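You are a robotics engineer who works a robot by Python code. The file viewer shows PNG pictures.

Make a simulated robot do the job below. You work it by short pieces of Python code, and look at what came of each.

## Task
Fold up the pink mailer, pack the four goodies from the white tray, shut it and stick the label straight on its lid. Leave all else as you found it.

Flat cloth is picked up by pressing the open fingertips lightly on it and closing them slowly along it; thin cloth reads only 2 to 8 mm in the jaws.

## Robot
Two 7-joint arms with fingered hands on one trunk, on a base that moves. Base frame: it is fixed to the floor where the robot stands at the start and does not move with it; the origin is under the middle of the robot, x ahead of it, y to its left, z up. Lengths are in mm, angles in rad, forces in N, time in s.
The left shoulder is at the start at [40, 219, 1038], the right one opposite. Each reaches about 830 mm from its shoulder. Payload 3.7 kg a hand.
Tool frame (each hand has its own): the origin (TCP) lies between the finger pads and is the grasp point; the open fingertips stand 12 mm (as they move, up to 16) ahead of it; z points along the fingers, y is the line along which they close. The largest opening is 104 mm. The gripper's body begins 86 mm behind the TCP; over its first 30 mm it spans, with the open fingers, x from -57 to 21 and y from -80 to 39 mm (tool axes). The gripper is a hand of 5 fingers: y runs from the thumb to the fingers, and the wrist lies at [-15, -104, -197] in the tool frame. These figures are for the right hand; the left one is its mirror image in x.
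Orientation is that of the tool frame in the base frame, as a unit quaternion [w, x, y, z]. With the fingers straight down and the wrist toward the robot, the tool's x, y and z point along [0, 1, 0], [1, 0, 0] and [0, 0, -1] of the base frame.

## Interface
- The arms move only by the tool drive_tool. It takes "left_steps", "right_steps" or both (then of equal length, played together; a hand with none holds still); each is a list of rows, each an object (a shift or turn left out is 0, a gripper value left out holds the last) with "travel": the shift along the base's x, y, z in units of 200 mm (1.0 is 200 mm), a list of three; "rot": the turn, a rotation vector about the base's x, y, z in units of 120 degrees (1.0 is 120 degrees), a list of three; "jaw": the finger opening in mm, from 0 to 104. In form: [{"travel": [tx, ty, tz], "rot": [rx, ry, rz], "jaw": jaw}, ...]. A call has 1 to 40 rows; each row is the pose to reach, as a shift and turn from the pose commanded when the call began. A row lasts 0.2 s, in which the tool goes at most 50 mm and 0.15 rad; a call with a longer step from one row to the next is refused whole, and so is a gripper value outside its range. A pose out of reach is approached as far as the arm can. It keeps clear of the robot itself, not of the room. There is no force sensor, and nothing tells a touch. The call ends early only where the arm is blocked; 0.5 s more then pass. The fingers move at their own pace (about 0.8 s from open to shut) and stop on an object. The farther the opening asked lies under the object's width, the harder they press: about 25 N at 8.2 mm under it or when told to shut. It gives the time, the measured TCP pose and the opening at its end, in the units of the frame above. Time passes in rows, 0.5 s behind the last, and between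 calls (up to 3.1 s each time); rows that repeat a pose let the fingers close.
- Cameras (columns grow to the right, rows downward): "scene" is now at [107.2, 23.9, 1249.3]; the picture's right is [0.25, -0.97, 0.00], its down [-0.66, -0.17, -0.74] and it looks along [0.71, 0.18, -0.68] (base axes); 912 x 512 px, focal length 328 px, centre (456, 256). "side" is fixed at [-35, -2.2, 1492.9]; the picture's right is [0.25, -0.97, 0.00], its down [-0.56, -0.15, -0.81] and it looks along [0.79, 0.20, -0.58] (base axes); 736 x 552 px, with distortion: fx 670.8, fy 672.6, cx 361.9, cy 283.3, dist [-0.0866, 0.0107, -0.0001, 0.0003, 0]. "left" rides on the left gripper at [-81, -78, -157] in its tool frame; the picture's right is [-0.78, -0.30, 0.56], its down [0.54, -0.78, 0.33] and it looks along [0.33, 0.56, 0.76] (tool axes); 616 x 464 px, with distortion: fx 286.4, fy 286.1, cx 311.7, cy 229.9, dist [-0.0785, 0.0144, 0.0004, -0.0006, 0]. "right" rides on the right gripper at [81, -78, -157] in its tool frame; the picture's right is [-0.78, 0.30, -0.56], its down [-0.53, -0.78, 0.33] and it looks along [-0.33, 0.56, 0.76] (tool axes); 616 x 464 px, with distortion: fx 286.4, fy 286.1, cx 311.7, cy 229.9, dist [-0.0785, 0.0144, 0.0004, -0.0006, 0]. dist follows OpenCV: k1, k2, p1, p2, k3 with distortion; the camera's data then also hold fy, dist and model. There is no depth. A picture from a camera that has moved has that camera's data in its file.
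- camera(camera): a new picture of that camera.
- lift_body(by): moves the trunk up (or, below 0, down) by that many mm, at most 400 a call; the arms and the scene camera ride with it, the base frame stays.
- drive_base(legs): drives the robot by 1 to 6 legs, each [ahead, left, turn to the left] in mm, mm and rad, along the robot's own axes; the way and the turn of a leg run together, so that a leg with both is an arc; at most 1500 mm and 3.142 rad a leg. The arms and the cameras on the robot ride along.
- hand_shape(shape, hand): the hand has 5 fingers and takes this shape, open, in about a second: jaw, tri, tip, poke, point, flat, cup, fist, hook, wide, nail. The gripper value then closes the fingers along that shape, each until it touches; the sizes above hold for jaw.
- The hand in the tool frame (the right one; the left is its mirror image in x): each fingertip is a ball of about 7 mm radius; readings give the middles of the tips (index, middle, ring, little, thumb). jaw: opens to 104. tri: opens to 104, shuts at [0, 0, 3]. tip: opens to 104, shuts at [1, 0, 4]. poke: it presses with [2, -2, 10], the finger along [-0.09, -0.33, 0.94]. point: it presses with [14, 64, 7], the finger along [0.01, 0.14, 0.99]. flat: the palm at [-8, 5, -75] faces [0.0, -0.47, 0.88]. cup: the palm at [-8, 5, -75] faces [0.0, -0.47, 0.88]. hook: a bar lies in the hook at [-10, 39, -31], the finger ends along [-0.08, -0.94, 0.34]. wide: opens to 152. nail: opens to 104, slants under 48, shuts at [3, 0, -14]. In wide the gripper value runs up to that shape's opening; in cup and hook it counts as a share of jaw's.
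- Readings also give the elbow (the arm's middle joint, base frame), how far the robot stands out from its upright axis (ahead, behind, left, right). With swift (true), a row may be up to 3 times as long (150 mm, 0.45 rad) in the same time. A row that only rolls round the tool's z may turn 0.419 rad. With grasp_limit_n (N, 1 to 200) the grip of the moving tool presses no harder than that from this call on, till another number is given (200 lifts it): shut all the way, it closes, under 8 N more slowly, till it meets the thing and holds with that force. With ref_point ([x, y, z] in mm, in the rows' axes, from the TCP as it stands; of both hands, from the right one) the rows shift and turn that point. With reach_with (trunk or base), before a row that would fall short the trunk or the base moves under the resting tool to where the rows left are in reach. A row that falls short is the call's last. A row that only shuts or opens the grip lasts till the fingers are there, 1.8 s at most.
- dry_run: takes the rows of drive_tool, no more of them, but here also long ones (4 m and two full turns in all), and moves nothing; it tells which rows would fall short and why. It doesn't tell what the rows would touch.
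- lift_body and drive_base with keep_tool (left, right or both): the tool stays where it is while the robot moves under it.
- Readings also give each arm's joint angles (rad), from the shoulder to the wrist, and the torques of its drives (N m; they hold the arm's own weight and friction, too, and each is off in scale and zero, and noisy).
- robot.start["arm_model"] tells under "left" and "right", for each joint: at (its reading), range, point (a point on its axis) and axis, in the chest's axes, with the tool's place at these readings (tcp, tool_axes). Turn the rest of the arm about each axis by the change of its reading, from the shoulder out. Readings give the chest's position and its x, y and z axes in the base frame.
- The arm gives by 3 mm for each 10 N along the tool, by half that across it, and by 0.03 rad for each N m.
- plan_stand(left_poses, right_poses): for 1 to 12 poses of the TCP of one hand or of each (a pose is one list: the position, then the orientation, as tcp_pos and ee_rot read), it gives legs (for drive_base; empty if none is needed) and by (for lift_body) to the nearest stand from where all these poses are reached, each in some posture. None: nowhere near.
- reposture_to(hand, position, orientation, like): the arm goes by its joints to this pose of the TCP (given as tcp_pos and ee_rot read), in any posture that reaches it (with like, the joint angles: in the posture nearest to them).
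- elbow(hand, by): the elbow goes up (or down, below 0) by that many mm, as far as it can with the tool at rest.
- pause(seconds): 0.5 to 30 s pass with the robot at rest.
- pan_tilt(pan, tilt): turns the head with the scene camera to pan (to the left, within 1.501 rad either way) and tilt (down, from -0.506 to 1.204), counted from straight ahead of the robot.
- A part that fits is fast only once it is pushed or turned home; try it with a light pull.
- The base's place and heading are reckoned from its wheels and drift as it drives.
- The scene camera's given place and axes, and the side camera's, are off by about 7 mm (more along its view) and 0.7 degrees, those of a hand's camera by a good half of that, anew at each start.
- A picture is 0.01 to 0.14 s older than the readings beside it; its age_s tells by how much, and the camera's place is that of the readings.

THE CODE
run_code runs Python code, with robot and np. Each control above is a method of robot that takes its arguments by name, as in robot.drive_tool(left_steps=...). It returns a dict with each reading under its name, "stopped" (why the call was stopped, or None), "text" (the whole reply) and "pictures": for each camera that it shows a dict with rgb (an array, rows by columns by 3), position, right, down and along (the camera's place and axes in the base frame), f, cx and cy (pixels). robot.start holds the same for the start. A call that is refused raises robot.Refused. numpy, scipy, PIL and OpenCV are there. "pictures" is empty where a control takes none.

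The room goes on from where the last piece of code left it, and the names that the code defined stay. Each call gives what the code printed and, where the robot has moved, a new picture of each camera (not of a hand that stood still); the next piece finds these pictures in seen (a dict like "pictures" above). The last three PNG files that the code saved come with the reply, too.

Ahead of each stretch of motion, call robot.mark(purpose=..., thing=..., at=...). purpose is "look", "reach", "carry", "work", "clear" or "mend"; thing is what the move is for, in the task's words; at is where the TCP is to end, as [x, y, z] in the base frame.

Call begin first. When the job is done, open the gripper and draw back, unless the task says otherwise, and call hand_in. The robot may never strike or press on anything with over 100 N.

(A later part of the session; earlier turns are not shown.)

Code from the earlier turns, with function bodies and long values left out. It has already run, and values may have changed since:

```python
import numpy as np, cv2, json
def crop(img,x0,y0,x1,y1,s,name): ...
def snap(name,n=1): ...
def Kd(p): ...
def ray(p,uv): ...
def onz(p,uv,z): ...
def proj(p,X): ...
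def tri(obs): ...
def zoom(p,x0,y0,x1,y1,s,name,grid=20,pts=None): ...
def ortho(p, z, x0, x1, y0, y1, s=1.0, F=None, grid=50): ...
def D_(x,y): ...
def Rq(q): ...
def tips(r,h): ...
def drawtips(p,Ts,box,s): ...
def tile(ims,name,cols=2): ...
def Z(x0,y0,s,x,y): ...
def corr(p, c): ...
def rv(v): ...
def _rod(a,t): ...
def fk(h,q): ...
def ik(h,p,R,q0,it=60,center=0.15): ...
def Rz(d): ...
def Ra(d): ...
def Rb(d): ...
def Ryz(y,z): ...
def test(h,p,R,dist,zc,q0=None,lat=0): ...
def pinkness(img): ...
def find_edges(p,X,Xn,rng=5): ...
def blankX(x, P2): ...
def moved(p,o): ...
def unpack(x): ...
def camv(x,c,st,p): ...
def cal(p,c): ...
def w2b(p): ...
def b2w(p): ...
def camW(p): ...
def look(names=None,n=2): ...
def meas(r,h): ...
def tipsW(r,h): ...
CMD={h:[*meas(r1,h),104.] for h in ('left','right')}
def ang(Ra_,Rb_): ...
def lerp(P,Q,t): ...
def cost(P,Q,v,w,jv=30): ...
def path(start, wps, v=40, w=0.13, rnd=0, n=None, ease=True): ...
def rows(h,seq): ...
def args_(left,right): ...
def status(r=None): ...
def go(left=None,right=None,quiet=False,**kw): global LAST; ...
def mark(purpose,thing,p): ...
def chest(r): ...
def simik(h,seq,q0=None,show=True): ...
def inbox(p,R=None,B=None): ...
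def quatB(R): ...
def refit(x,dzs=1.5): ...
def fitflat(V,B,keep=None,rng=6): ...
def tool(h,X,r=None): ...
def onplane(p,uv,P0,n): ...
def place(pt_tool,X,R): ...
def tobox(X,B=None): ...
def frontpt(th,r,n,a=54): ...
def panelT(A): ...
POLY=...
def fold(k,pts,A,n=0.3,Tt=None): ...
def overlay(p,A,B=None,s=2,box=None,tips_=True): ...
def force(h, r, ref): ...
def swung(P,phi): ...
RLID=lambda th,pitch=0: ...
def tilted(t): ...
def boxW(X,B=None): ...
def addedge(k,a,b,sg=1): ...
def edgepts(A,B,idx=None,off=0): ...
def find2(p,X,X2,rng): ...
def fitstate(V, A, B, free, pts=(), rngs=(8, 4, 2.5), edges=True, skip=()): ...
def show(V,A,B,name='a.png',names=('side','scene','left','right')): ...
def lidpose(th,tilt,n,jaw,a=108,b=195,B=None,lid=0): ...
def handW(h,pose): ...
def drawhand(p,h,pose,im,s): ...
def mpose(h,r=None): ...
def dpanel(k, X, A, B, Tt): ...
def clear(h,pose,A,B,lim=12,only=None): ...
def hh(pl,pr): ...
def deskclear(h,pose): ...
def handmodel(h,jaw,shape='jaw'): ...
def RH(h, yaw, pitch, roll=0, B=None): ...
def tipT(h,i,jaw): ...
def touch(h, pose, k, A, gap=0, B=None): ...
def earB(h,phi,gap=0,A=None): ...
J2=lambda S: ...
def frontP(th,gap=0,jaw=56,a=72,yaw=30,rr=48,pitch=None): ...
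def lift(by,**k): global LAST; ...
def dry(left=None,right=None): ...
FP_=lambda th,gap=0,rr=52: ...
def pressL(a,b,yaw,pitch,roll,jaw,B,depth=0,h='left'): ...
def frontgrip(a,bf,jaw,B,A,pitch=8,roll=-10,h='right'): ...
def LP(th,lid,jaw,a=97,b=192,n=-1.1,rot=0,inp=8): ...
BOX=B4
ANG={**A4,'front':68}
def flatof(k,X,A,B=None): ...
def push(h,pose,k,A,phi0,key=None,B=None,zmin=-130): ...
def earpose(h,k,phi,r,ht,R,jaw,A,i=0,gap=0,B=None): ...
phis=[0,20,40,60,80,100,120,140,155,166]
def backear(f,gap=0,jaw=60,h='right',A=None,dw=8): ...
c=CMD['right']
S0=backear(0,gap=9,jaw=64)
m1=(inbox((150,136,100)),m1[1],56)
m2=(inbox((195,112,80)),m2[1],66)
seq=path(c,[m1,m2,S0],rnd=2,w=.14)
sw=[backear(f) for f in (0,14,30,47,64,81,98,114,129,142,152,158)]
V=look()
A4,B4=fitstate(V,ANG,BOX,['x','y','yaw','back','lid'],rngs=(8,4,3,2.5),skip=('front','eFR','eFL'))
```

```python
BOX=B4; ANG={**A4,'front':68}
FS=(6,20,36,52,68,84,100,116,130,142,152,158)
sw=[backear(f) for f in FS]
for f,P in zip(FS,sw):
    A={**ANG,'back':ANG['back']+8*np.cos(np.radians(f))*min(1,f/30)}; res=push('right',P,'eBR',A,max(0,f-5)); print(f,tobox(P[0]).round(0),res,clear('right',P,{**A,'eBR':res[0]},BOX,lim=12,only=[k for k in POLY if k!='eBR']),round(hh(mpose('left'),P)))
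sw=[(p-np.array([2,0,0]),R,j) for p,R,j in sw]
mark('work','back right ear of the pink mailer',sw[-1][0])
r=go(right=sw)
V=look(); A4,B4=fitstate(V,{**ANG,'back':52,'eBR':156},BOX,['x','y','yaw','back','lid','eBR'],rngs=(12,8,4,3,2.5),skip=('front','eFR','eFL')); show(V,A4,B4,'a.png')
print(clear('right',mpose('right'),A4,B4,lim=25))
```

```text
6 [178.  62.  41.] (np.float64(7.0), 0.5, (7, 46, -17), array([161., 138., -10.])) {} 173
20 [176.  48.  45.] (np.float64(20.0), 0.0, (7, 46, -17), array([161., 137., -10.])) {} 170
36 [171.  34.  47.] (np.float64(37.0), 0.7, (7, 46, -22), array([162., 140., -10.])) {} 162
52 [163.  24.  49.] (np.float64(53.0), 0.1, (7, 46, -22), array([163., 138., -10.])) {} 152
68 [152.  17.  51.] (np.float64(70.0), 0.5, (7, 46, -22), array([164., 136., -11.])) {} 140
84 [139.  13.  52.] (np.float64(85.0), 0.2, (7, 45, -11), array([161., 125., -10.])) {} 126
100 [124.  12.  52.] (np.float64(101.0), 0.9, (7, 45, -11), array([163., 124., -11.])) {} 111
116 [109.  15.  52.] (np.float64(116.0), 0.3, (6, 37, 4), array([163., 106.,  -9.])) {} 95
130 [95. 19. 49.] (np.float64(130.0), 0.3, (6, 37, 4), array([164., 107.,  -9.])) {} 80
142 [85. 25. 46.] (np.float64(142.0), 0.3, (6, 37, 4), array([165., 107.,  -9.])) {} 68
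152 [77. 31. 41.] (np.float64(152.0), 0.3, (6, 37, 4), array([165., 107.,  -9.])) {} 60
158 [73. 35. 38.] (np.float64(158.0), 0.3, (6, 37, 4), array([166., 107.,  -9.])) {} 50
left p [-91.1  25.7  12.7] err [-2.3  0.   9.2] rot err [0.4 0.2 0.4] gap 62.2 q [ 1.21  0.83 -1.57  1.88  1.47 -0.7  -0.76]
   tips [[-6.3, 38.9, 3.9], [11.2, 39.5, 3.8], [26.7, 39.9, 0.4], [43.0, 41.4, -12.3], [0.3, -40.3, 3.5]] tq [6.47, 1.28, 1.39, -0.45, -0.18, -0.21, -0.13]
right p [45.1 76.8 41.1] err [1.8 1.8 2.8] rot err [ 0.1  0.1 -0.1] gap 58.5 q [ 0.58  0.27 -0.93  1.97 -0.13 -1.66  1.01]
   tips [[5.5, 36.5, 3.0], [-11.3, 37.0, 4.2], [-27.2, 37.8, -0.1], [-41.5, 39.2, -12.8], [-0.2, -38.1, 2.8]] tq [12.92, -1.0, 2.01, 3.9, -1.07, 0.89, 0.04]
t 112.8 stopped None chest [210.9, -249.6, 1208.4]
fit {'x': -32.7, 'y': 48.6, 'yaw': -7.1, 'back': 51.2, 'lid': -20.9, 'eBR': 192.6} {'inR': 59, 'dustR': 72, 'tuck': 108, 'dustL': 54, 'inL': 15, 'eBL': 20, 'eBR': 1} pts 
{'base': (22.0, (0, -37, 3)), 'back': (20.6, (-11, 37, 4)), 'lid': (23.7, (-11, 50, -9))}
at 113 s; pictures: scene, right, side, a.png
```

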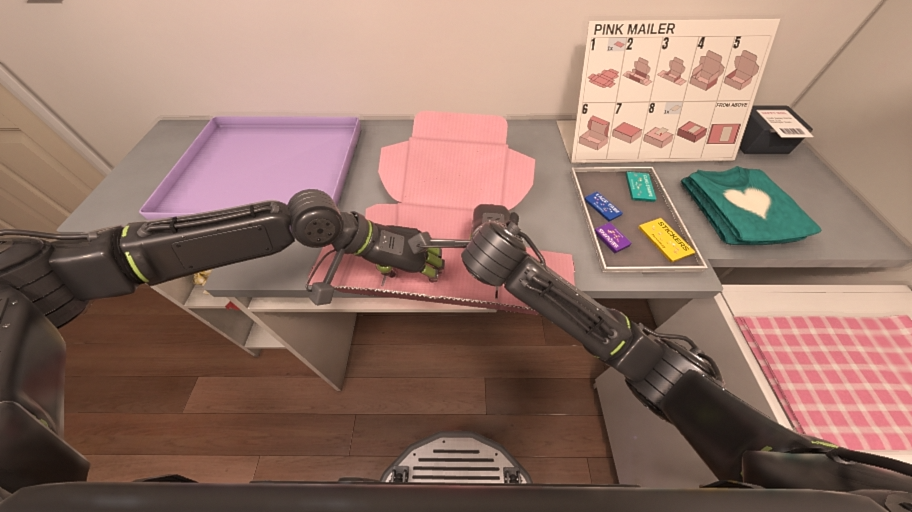

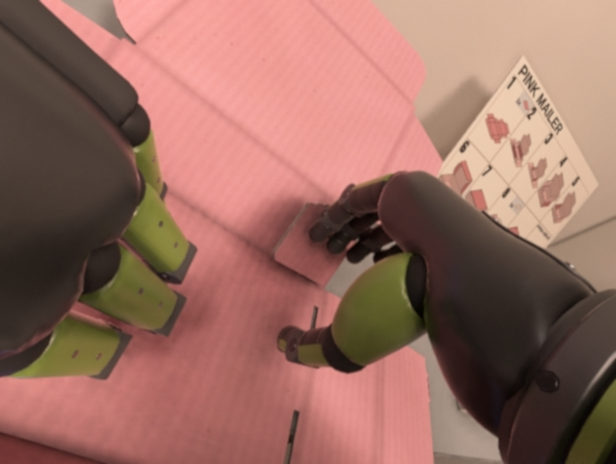

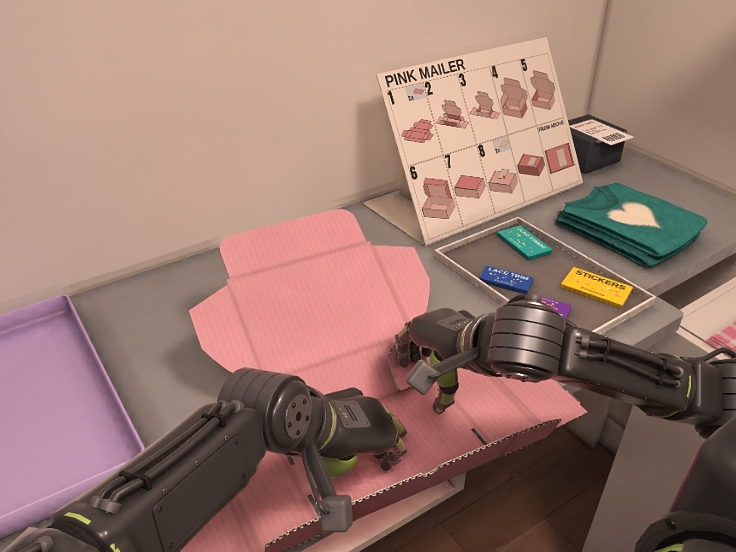

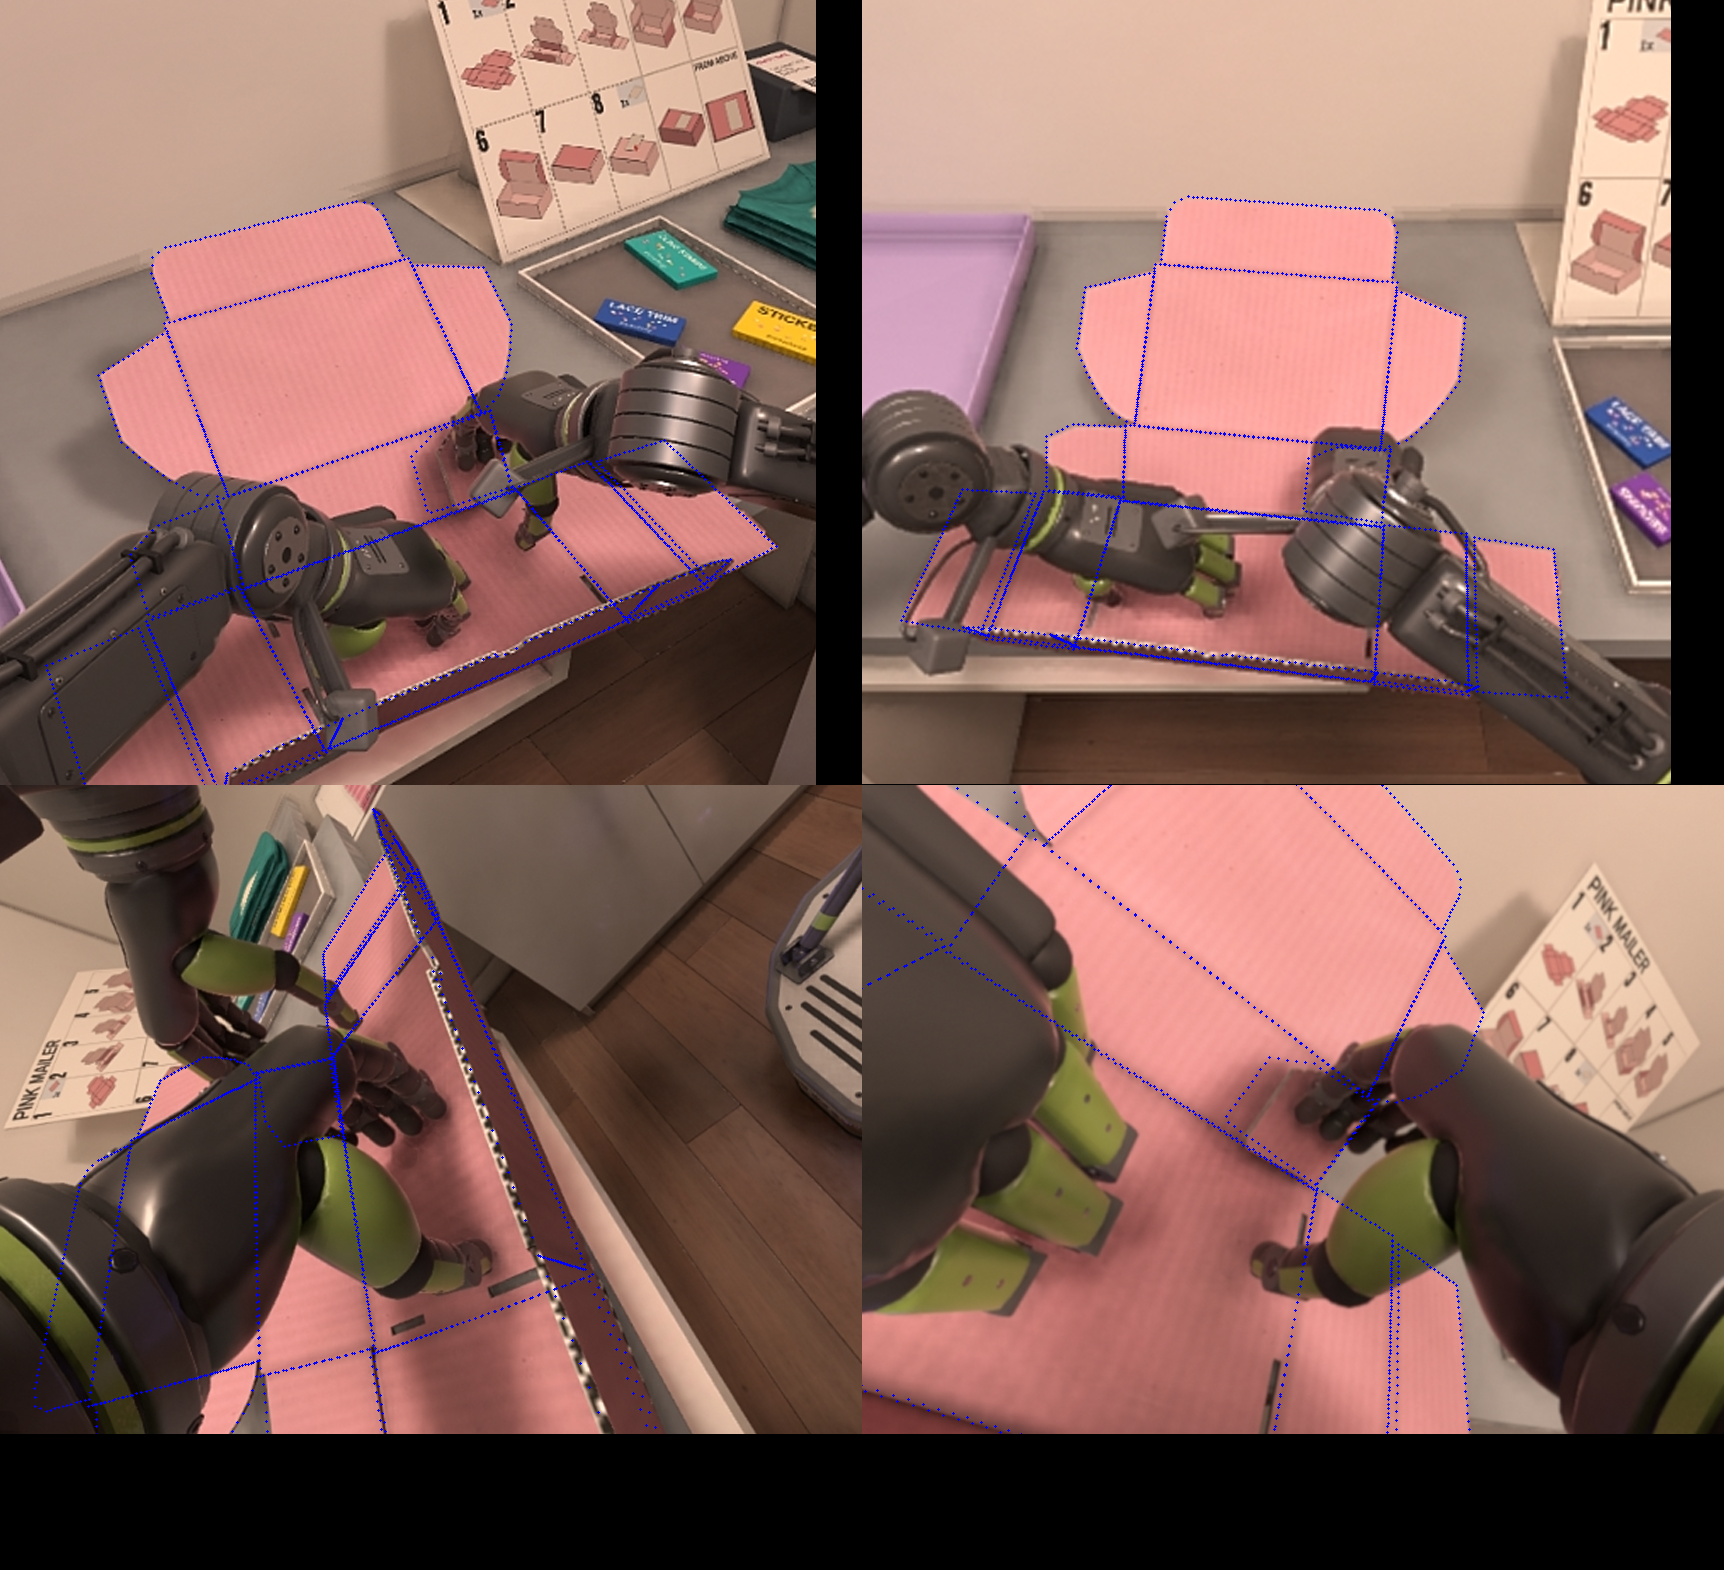

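```python
BOX=B4; Aq,_=fitstate(V,{**A4,'eBR':152},BOX,['eBR'],pts=[('right','eBR',(182,78.5),(274,257)),('right','eBR',(182,124),(307,203))],edges=False)
print(push('right',mpose('right'),'eBR',A4,120))
Aw={**ANG,'back':58.5}
sw=[backear(f,A=Aw) for f in (165,170)]+[backear(f) for f in (156,138,120,104)]
sw=[(p-np.array([2,1,2]),R,j) for p,R,j in sw]
E=sw[-1]; sw+=[(inbox((141,8,58)),E[1],56),(inbox((152,-4,74)),E[1],46)]
for P in sw: print(tobox(P[0]).round(0),push('right',P,'eBR',{**ANG,'back':52 if tobox(P[0])[0]<90 else 58},60),round(hh(mpose('left'),P)))
r=go(right=sw)
V=look(); A4,B4=fitstate(V,{**ANG,'eBR':85},BOX,['x','y','yaw','back','lid'],rngs=(12,8,4,3,2.5),skip=('front','eFR','eFL','eBR')); show(V,A4,B4,'a.png')
print(clear('right',mpose('right'),A4,B4,lim=25))
```

```text
fit {'eBR': 154.3} {} pts [-4.   0.6  1.3  2.1]
(np.float64(157.0), 0.2, (6, 37, 4), array([166., 110.,  -9.]))
[67. 40. 32.] (np.float64(60.0), 11.8, (-43, 39, -12), array([140., 118.,  19.])) 35
[65. 43. 29.] (np.float64(60.0), 11.3, (-43, 39, -12), array([135., 118.,  19.])) 30
[73. 32. 37.] (np.float64(60.0), 10.6, (-43, 39, -12), array([148., 116.,  18.])) 52
[86. 22. 45.] (np.float64(60.0), 3.3, (-43, 39, -12), array([162., 114.,  11.])) 70
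[103.  15.  49.] (np.float64(123.0), 0.9, (6, 37, 4), array([163., 105., -10.])) 88
[118.  11.  50.] (np.float64(106.0), 0.3, (6, 37, 4), array([162., 103.,  -9.])) 104
[141.   8.  58.] (np.float64(83.0), 0.8, (7, 44, -11), array([175., 125., -11.])) 126
[152.  -4.  74.] (np.float64(60.0), 8.2, (-11, 45, -7), array([198., 129.,  -4.])) 135
left p [-90.6  25.3  13. ] err [-1.7 -0.4  9.5] rot err [0.3 0.1 0.2] gap 64.9 q [ 1.21  0.83 -1.57  1.88  1.48 -0.7  -0.76]
   tips [[-6.2, 37.7, 3.6], [11.2, 39.5, 3.8], [26.7, 39.9, 0.4], [43.0, 41.4, -12.3], [0.3, -40.3, 3.5]] tq [5.98, 1.38, 1.78, -0.9, -0.33, -0.21, -0.1]
right p [118.2  23.9  74.5] err [ 0.6 -1.9  0.5] rot err [0.1 0.2 0.1] gap 43.5 q [ 0.46  0.57 -0.64  2.29  0.32 -1.61  0.93]
   tips [[5.7, 27.6, 4.4], [-11.4, 30.2, 3.1], [-28.1, 31.0, -0.4], [-42.2, 32.7, -13.4], [-1.0, -24.3, 2.4]] tq [11.98, 2.3, 1.73, 2.86, -0.74, 0.78, -0.03]
t 114.9 stopped None chest [210.9, -250.1, 1208.1]
fit {'x': -32.5, 'y': 48.3, 'yaw': -7.1, 'back': 50.4, 'lid': -20.3} {'inR': 76, 'dustR': 98, 'tuck': 99, 'dustL': 54, 'inL': 15, 'eBL': 27} pts 
{'eBR': (21.4, (6, 29, 4))}
at 115 s; pictures: scene, right, side, a.png
```

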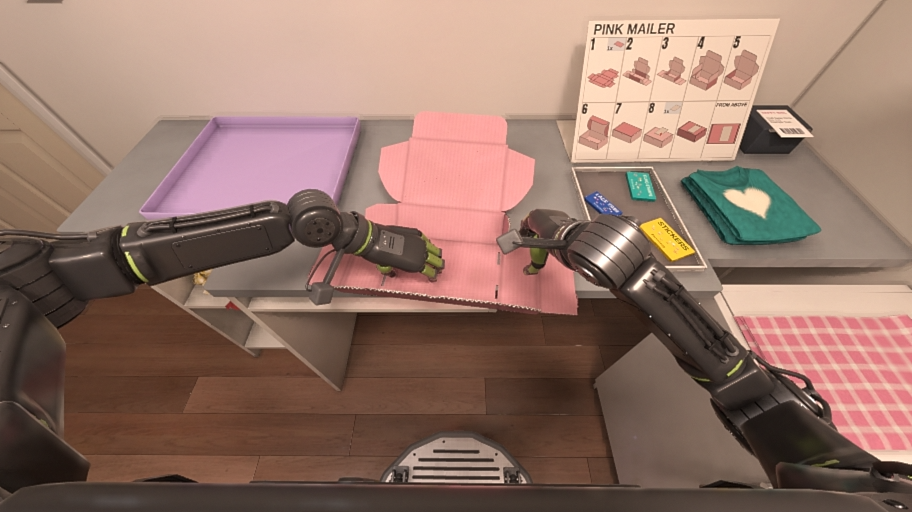

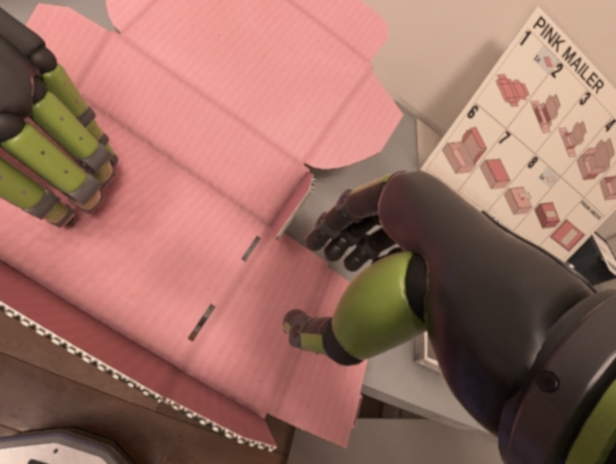

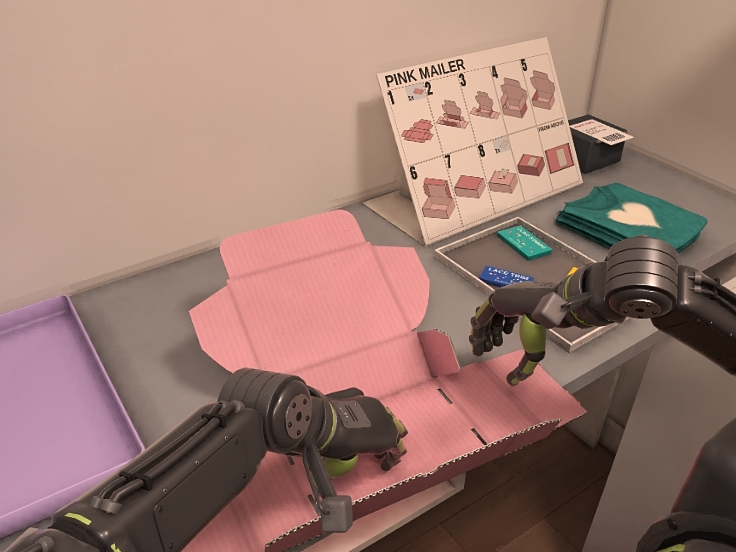

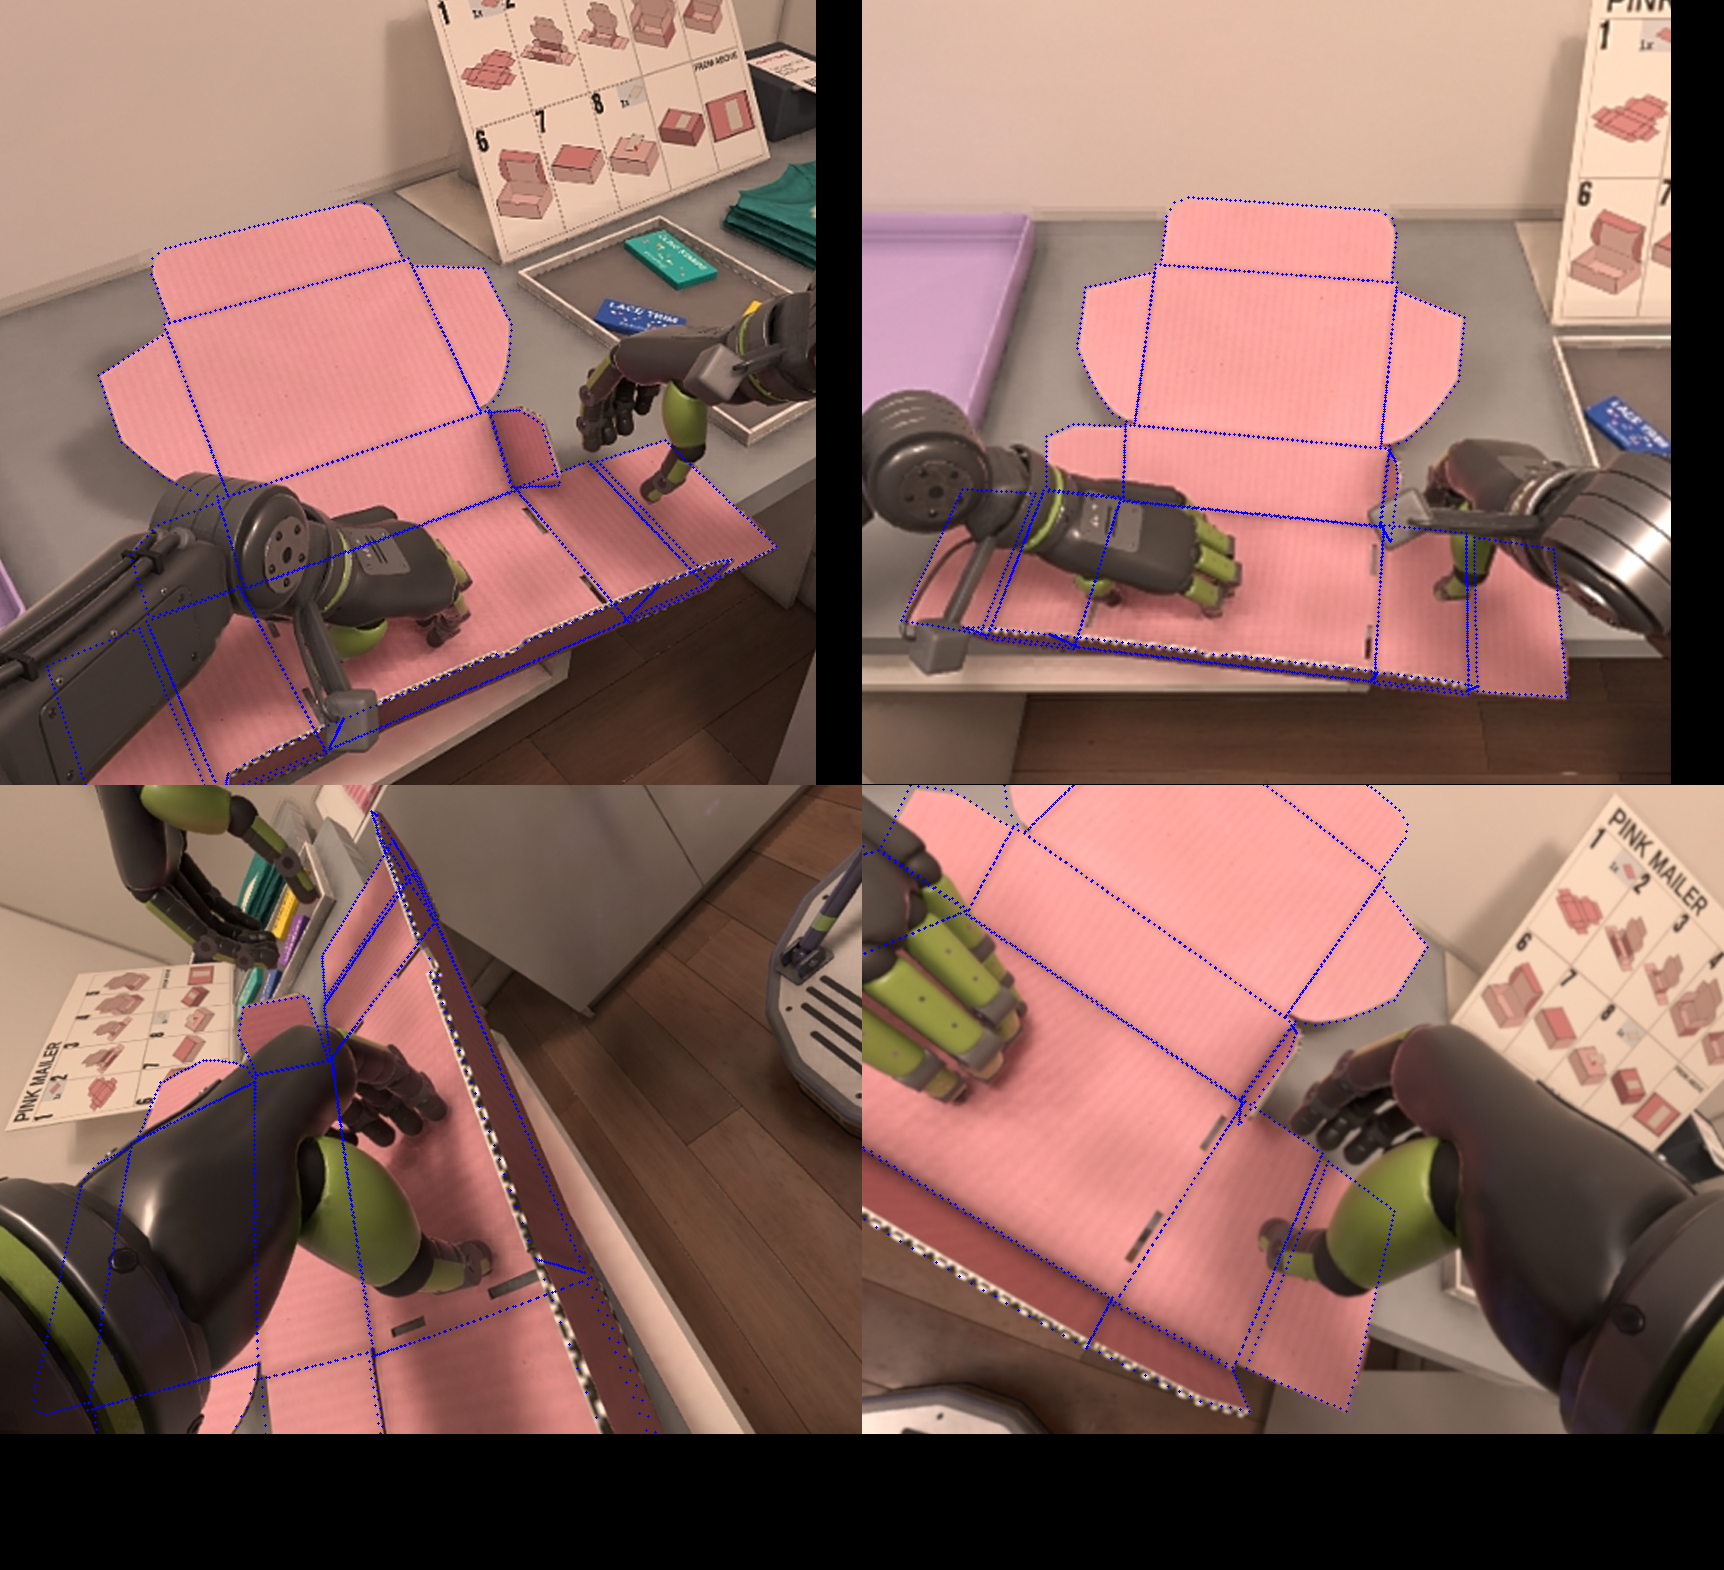

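```python
BOX=B4; ANG={**A4,'front':67}
Aq,_=fitstate(V,ANG,BOX,['eBR','front'],pts=[('side','eBR',(182,78.5),(460,373)),('side','eBR',(182,124),(451,341)),('right','eFR',(182,-124),(277,449))],edges=False)
ANG['eBR']=Aq['eBR']; print(ANG)
def frontear(f,gap=0,jaw=10,h='right',A=None,dw=(8,13),yaw=80,pitch=18,rr=(44,53),ht=(36,33)):
    A=A or ANG; k='eFR' if h=='right' else 'eFL'
    cs=np.cos(np.radians(f)); Aw={**A,'front':A['front']+(dw[0] if cs>0 else dw[1])*cs*min(1,f/30),k:f}
    R=RH(h,yaw,pitch,0); t=np.interp(f,[yaw,yaw+55],[0,1])
    P2=earpose(h,k,f,rr[0],ht[0],R,jaw,Aw,i=2); P0=earpose(h,k,f,rr[1],ht[1],R,jaw,Aw,i=0)
    return touch(h,lerp(P2,P0,t),k,Aw,gap=gap),Aw
FS=(0,16,33,50,67,84,100,116,130,142,152,158)
sw=[]
for f in FS:
    P,Aw=frontear(f); sw.append(P); res=push('right',P,'eFR',Aw,max(0,f-5))
    print(f,tobox(P[0]).round(0),res,'little',flatof('eFR',P[0]+P[1]@tipT('right',3,10),Aw).round(0),'index',flatof('eFR',P[0]+P[1]@tipT('right',0,10),Aw).round(0),clear('right',P,Aw,BOX,lim=12,only=[k for k in POLY if k!='eFR']),round(hh(mpose('left'),P)))
S0=frontear(0,gap=10)[0]
c=CMD['right']; m1=lerp(c,S0,.4); m1=(inbox((185,-55,98)),m1[1],24); m2=(inbox((175,-150,92)),lerp(c,S0,.85)[1],12)
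seq=path(c,[m1,m2,S0],rnd=2,w=.14)
for s in seq: print(tobox(s[0]).round(0),clear('right',s,ANG,BOX,lim=12))
o=simik('right',seq+sw); dry(right=seq+sw)
```

```text
fit {'eBR': 83.6, 'front': 68.2} {} pts [ 0.5  0.8 -0.9 -2.2 -1.6 -0.9]
{'back': 50.40346460420457, 'lid': -20.33100306693685, 'front': 67, 'eBR': 83.56617153847593}
0 [ 164. -155.   13.] (np.float64(1.0), 0.6, (-45, 23, -42), array([ 161., -143.,   -9.])) little [ 161. -115.  -23.] index [ 150. -119.  -73.] {} 150
16 [ 172. -135.   23.] (np.float64(17.0), 0.9, (-45, 22, -31), array([ 167., -136.,  -11.])) little [ 166. -116.  -19.] index [ 141. -117.  -64.] {} 148
33 [ 172. -113.   30.] (np.float64(33.0), 0.0, (-44, 21, -26), array([ 172., -132.,  -10.])) little [ 170. -117.  -16.] index [ 133. -115.  -52.] {} 141
50 [168. -98.  35.] (np.float64(50.0), 0.0, (-29, 31, -26), array([ 161., -138.,  -11.])) little [ 173. -117.  -18.] index [ 128. -116.  -42.] {} 131
67 [162. -87.  40.] (np.float64(67.0), 0.0, (-11, 39, -24), array([ 148., -144.,   -9.])) little [ 175. -116.  -25.] index [ 125. -117.  -34.] {} 123
84 [154. -76.  45.] (np.float64(84.0), 0.0, (-11, 36, -19), array([ 156., -138.,  -11.])) little [ 179. -114.  -33.] index [ 128. -118.  -27.] {} 113
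100 [138. -60.  50.] (np.float64(100.0), 0.0, (7, 28, -17), array([ 153., -139.,  -10.])) little [ 188. -109.  -37.] index [ 141. -115.  -17.] {} 96
116 [120. -51.  54.] (np.float64(117.0), 0.9, (7, 24, -8), array([ 164., -126.,  -11.])) little [ 193. -103.  -46.] index [ 154. -112.  -14.] {} 79
130 [102. -50.  53.] (np.float64(130.0), 0.0, (7, 24, -8), array([ 174., -122.,  -10.])) little [193. -97. -51.] index [ 163. -108.  -11.] {} 61
142 [ 90. -56.  49.] (np.float64(142.0), 0.0, (6, 11, 4), array([ 165., -107.,   -9.])) little [186. -94. -54.] index [ 165. -107.   -9.] {} 49
152 [ 83. -63.  45.] (np.float64(153.0), 0.9, (6, 11, 4), array([ 164., -107.,  -10.])) little [178. -93. -57.] index [ 166. -107.   -9.] {} 44
158 [ 80. -67.  42.] (np.float64(158.0), 0.0, (6, 11, 4), array([ 165., -107.,   -9.])) little [173. -93. -58.] index [ 165. -107.   -9.] {} 42
[156. -10.  77.] {}
[165. -24.  83.] {}
[173. -38.  89.] {}
[179. -54.  93.] {}
[181. -72.  95.] {}
[181. -92.  96.] {}
[ 179. -114.   94.] {}
[ 176. -135.   86.] {}
[ 171. -153.   64.] {}
[ 166. -161.   27.] {'eFR': (6.6, (-44, 23, -27))}
[ 164. -164.    9.] {'eFR': (8.5, (-46, 24, -47))}
right max err 3.2 0.007 min margin 0.02 at row 6 [ 0.26  1.23 -0.58  2.49  1.   -0.75  0.27] end [ 0.58  0.79 -0.89  2.07  1.27 -0.84 -0.38]
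23 rows: every row is in reach
at 115 s; pictures: scene, side
```

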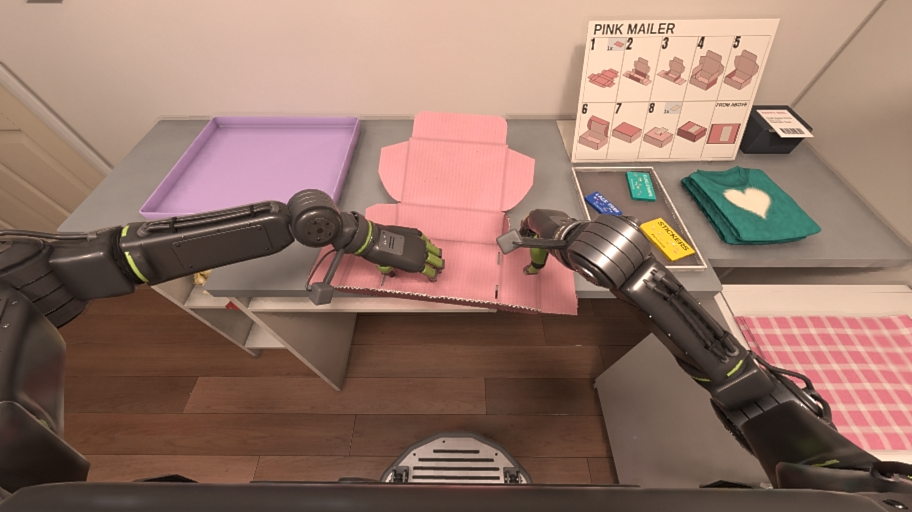

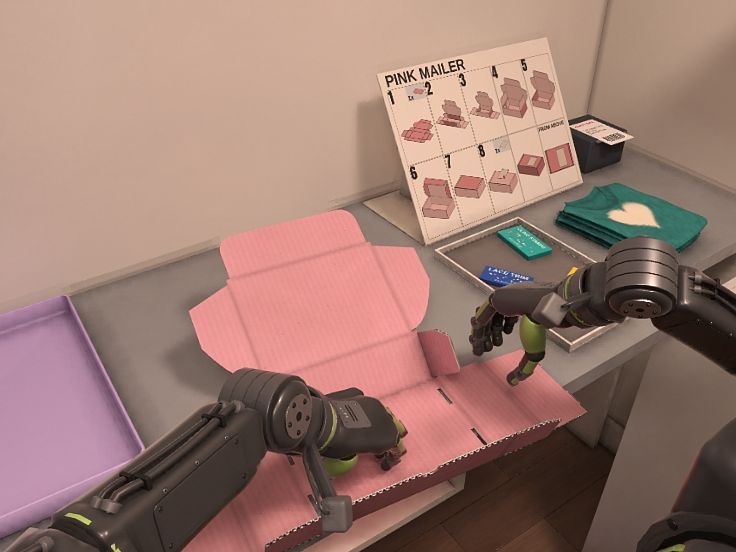

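```python
def FE(f,gap=0,h='right',**k): return frontear(f,gap=gap,h=h,pitch=np.interp(f,[100,158],[30,20]),yaw=80,rr=(42,53),ht=(np.interp(f,[0,60],[44,36]),33),**k)
sw=[]
for f in FS:
    P,Aw=FE(f); sw.append(P); res=push('right',P,'eFR',Aw,max(0,f-5))
    print(f,tobox(P[0]).round(0),res,'little',flatof('eFR',P[0]+P[1]@tipT('right',3,10),Aw).round(0),'index',flatof('eFR',P[0]+P[1]@tipT('right',0,10),Aw).round(0),clear('right',P,Aw,BOX,lim=12,only=[k for k in POLY if k!='eFR']),round(hh(mpose('left'),P)))
S0=FE(0,gap=10)[0]
c=CMD['right']; m1=(inbox((190,-55,84)),lerp(c,S0,.55)[1],24); m2=(inbox((188,-160,78)),lerp(c,S0,.95)[1],12)
seq=path(c,[m1,m2,S0],rnd=2,w=.14)
for s in seq: print(tobox(s[0]).round(0),clear('right',s,ANG,BOX,lim=14))
o=simik('right',seq+sw); dry(right=seq+sw)
```

```text
0 [ 161. -152.   20.] (np.float64(1.0), 0.8, (-44, 21, -26), array([ 162., -137.,  -10.])) little [ 161. -123.  -17.] index [ 147. -127.  -67.] {} 155
16 [ 167. -132.   28.] (np.float64(16.0), 0.0, (-44, 21, -26), array([ 169., -137.,   -8.])) little [ 166. -122.  -15.] index [ 138. -123.  -58.] {} 152
33 [ 166. -110.   33.] (np.float64(33.0), 0.0, (-44, 18, -21), array([ 173., -130.,  -10.])) little [ 170. -120.  -12.] index [ 131. -119.  -46.] {} 143
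50 [161. -96.  35.] (np.float64(50.0), 0.0, (-29, 29, -21), array([ 161., -136.,  -10.])) little [ 173. -118.  -15.] index [ 125. -118.  -35.] {} 132
67 [155. -86.  38.] (np.float64(67.0), 0.0, (-11, 36, -19), array([ 147., -142.,  -10.])) little [ 174. -116.  -21.] index [ 123. -118.  -27.] {} 123
84 [147. -77.  42.] (np.float64(85.0), 0.7, (-11, 33, -14), array([ 153., -136.,  -11.])) little [ 176. -114.  -29.] index [ 126. -118.  -20.] {} 113
100 [134. -62.  47.] (np.float64(100.0), 0.0, (7, 24, -8), array([ 148., -131.,  -10.])) little [ 186. -109.  -36.] index [ 140. -116.  -13.] {} 98
116 [118. -52.  51.] (np.float64(117.0), 0.9, (7, 24, -8), array([ 163., -127.,  -11.])) little [ 191. -103.  -45.] index [ 154. -112.  -12.] {} 80
130 [101. -51.  51.] (np.float64(130.0), 0.0, (7, 24, -8), array([ 173., -122.,  -10.])) little [191. -97. -51.] index [ 163. -109.   -9.] {} 62
142 [ 90. -56.  48.] (np.float64(143.0), 0.9, (6, 11, 4), array([ 164., -107.,  -10.])) little [185. -94. -55.] index [ 165. -107.   -9.] {} 51
152 [ 83. -63.  44.] (np.float64(152.0), 0.0, (6, 11, 4), array([ 165., -107.,   -9.])) little [177. -93. -57.] index [ 166. -107.   -9.] {} 46
158 [ 80. -67.  42.] (np.float64(159.0), 0.9, (6, 11, 4), array([ 164., -107.,  -10.])) little [172. -93. -58.] index [ 165. -107.   -9.] {} 43
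[155.  -8.  75.] {}
[162. -18.  77.] {}
[169. -27.  78.] {}
[175. -37.  80.] {}
[181. -49.  81.] {}
[185. -64.  82.] {}
[188. -82.  82.] {}
[ 189. -105.   81.] {}
[ 188. -131.   78.] {}
[ 183. -154.   66.] {}
[ 168. -161.   33.] {'eFR': (11.1, (-43, 17, -17))}
[ 161. -162.   16.] {'eFR': (8.8, (-45, 22, -31))}
right max err 0.0 0.000 min margin 0.13 at row 8 [ 0.26  1.44 -0.83  2.39  1.7  -0.21 -0.64] end [ 0.54  0.79 -0.86  2.07  1.29 -0.81 -0.43]
24 rows: every row is in reach
at 115 s; pictures: scene, side
```

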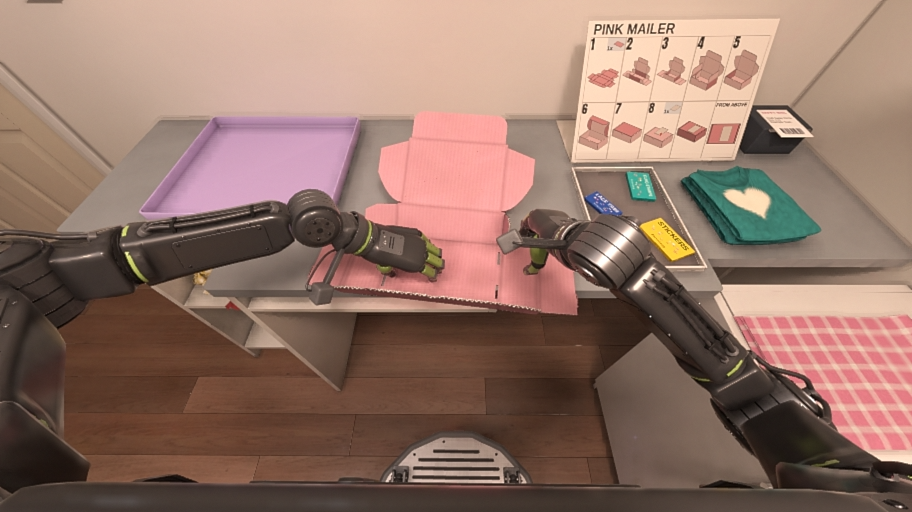

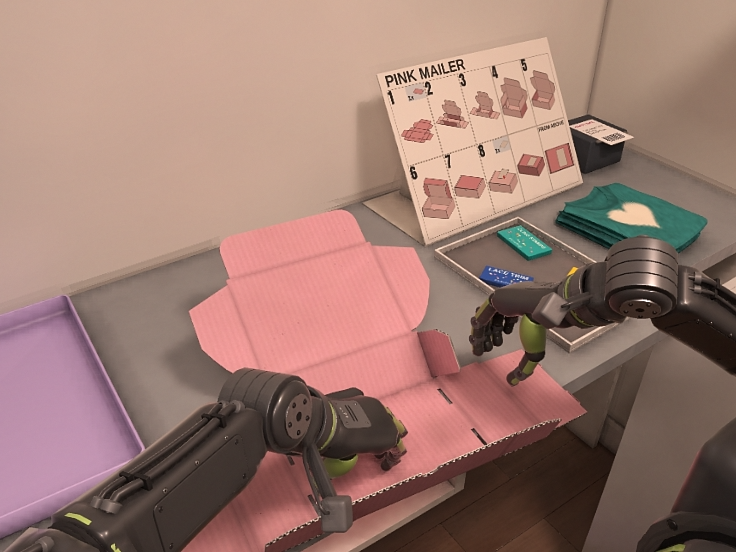

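```python
mark('reach','front right ear of the pink mailer',S0[0])
r=go(right=seq)
V=look(); show(V,ANG,BOX,'a.png'); print(clear('right',mpose('right'),ANG,BOX,lim=25), b2w(r['right_elbow']) if 'right_elbow' in r else [k for k in r])
```

```text
left p [-90.5  25.6  12.9] err [-1.7 -0.1  9.4] rot err [0.4 0.3 0.2] gap 64.2 q [ 1.21  0.83 -1.57  1.88  1.48 -0.7  -0.76]
   tips [[-5.7, 39.3, 3.9], [11.2, 39.5, 3.8], [26.7, 39.9, 0.4], [43.0, 41.4, -12.3], [0.3, -40.3, 3.5]] tq [6.29, 0.32, 1.64, -0.09, 0.07, -0.19, 0.0]
right p [ 111.1 -131.7   15.3] err [ 4.   0.2 -1.1] rot err [-0.1  0.4  0.1] gap 13.0 q [-0.08  1.18 -0.61  2.24  1.93 -0.42 -1.23]
   tips [[5.6, 10.7, 2.1], [-10.6, 12.9, 3.3], [-27.9, 11.4, -0.5], [-43.0, 13.4, -13.2], [0.3, -9.5, 1.6]] tq [4.99, 9.45, 2.06, 3.6, 0.63, 0.59, 0.06]
t 117.8 stopped None chest [211.8, -250.6, 1207.3]
{'eFR': (8.5, (-45, 23, -32))} [ 500.93564803 -365.51378362  216.4       ]
at 118 s; pictures: scene, right, side, a.png
```

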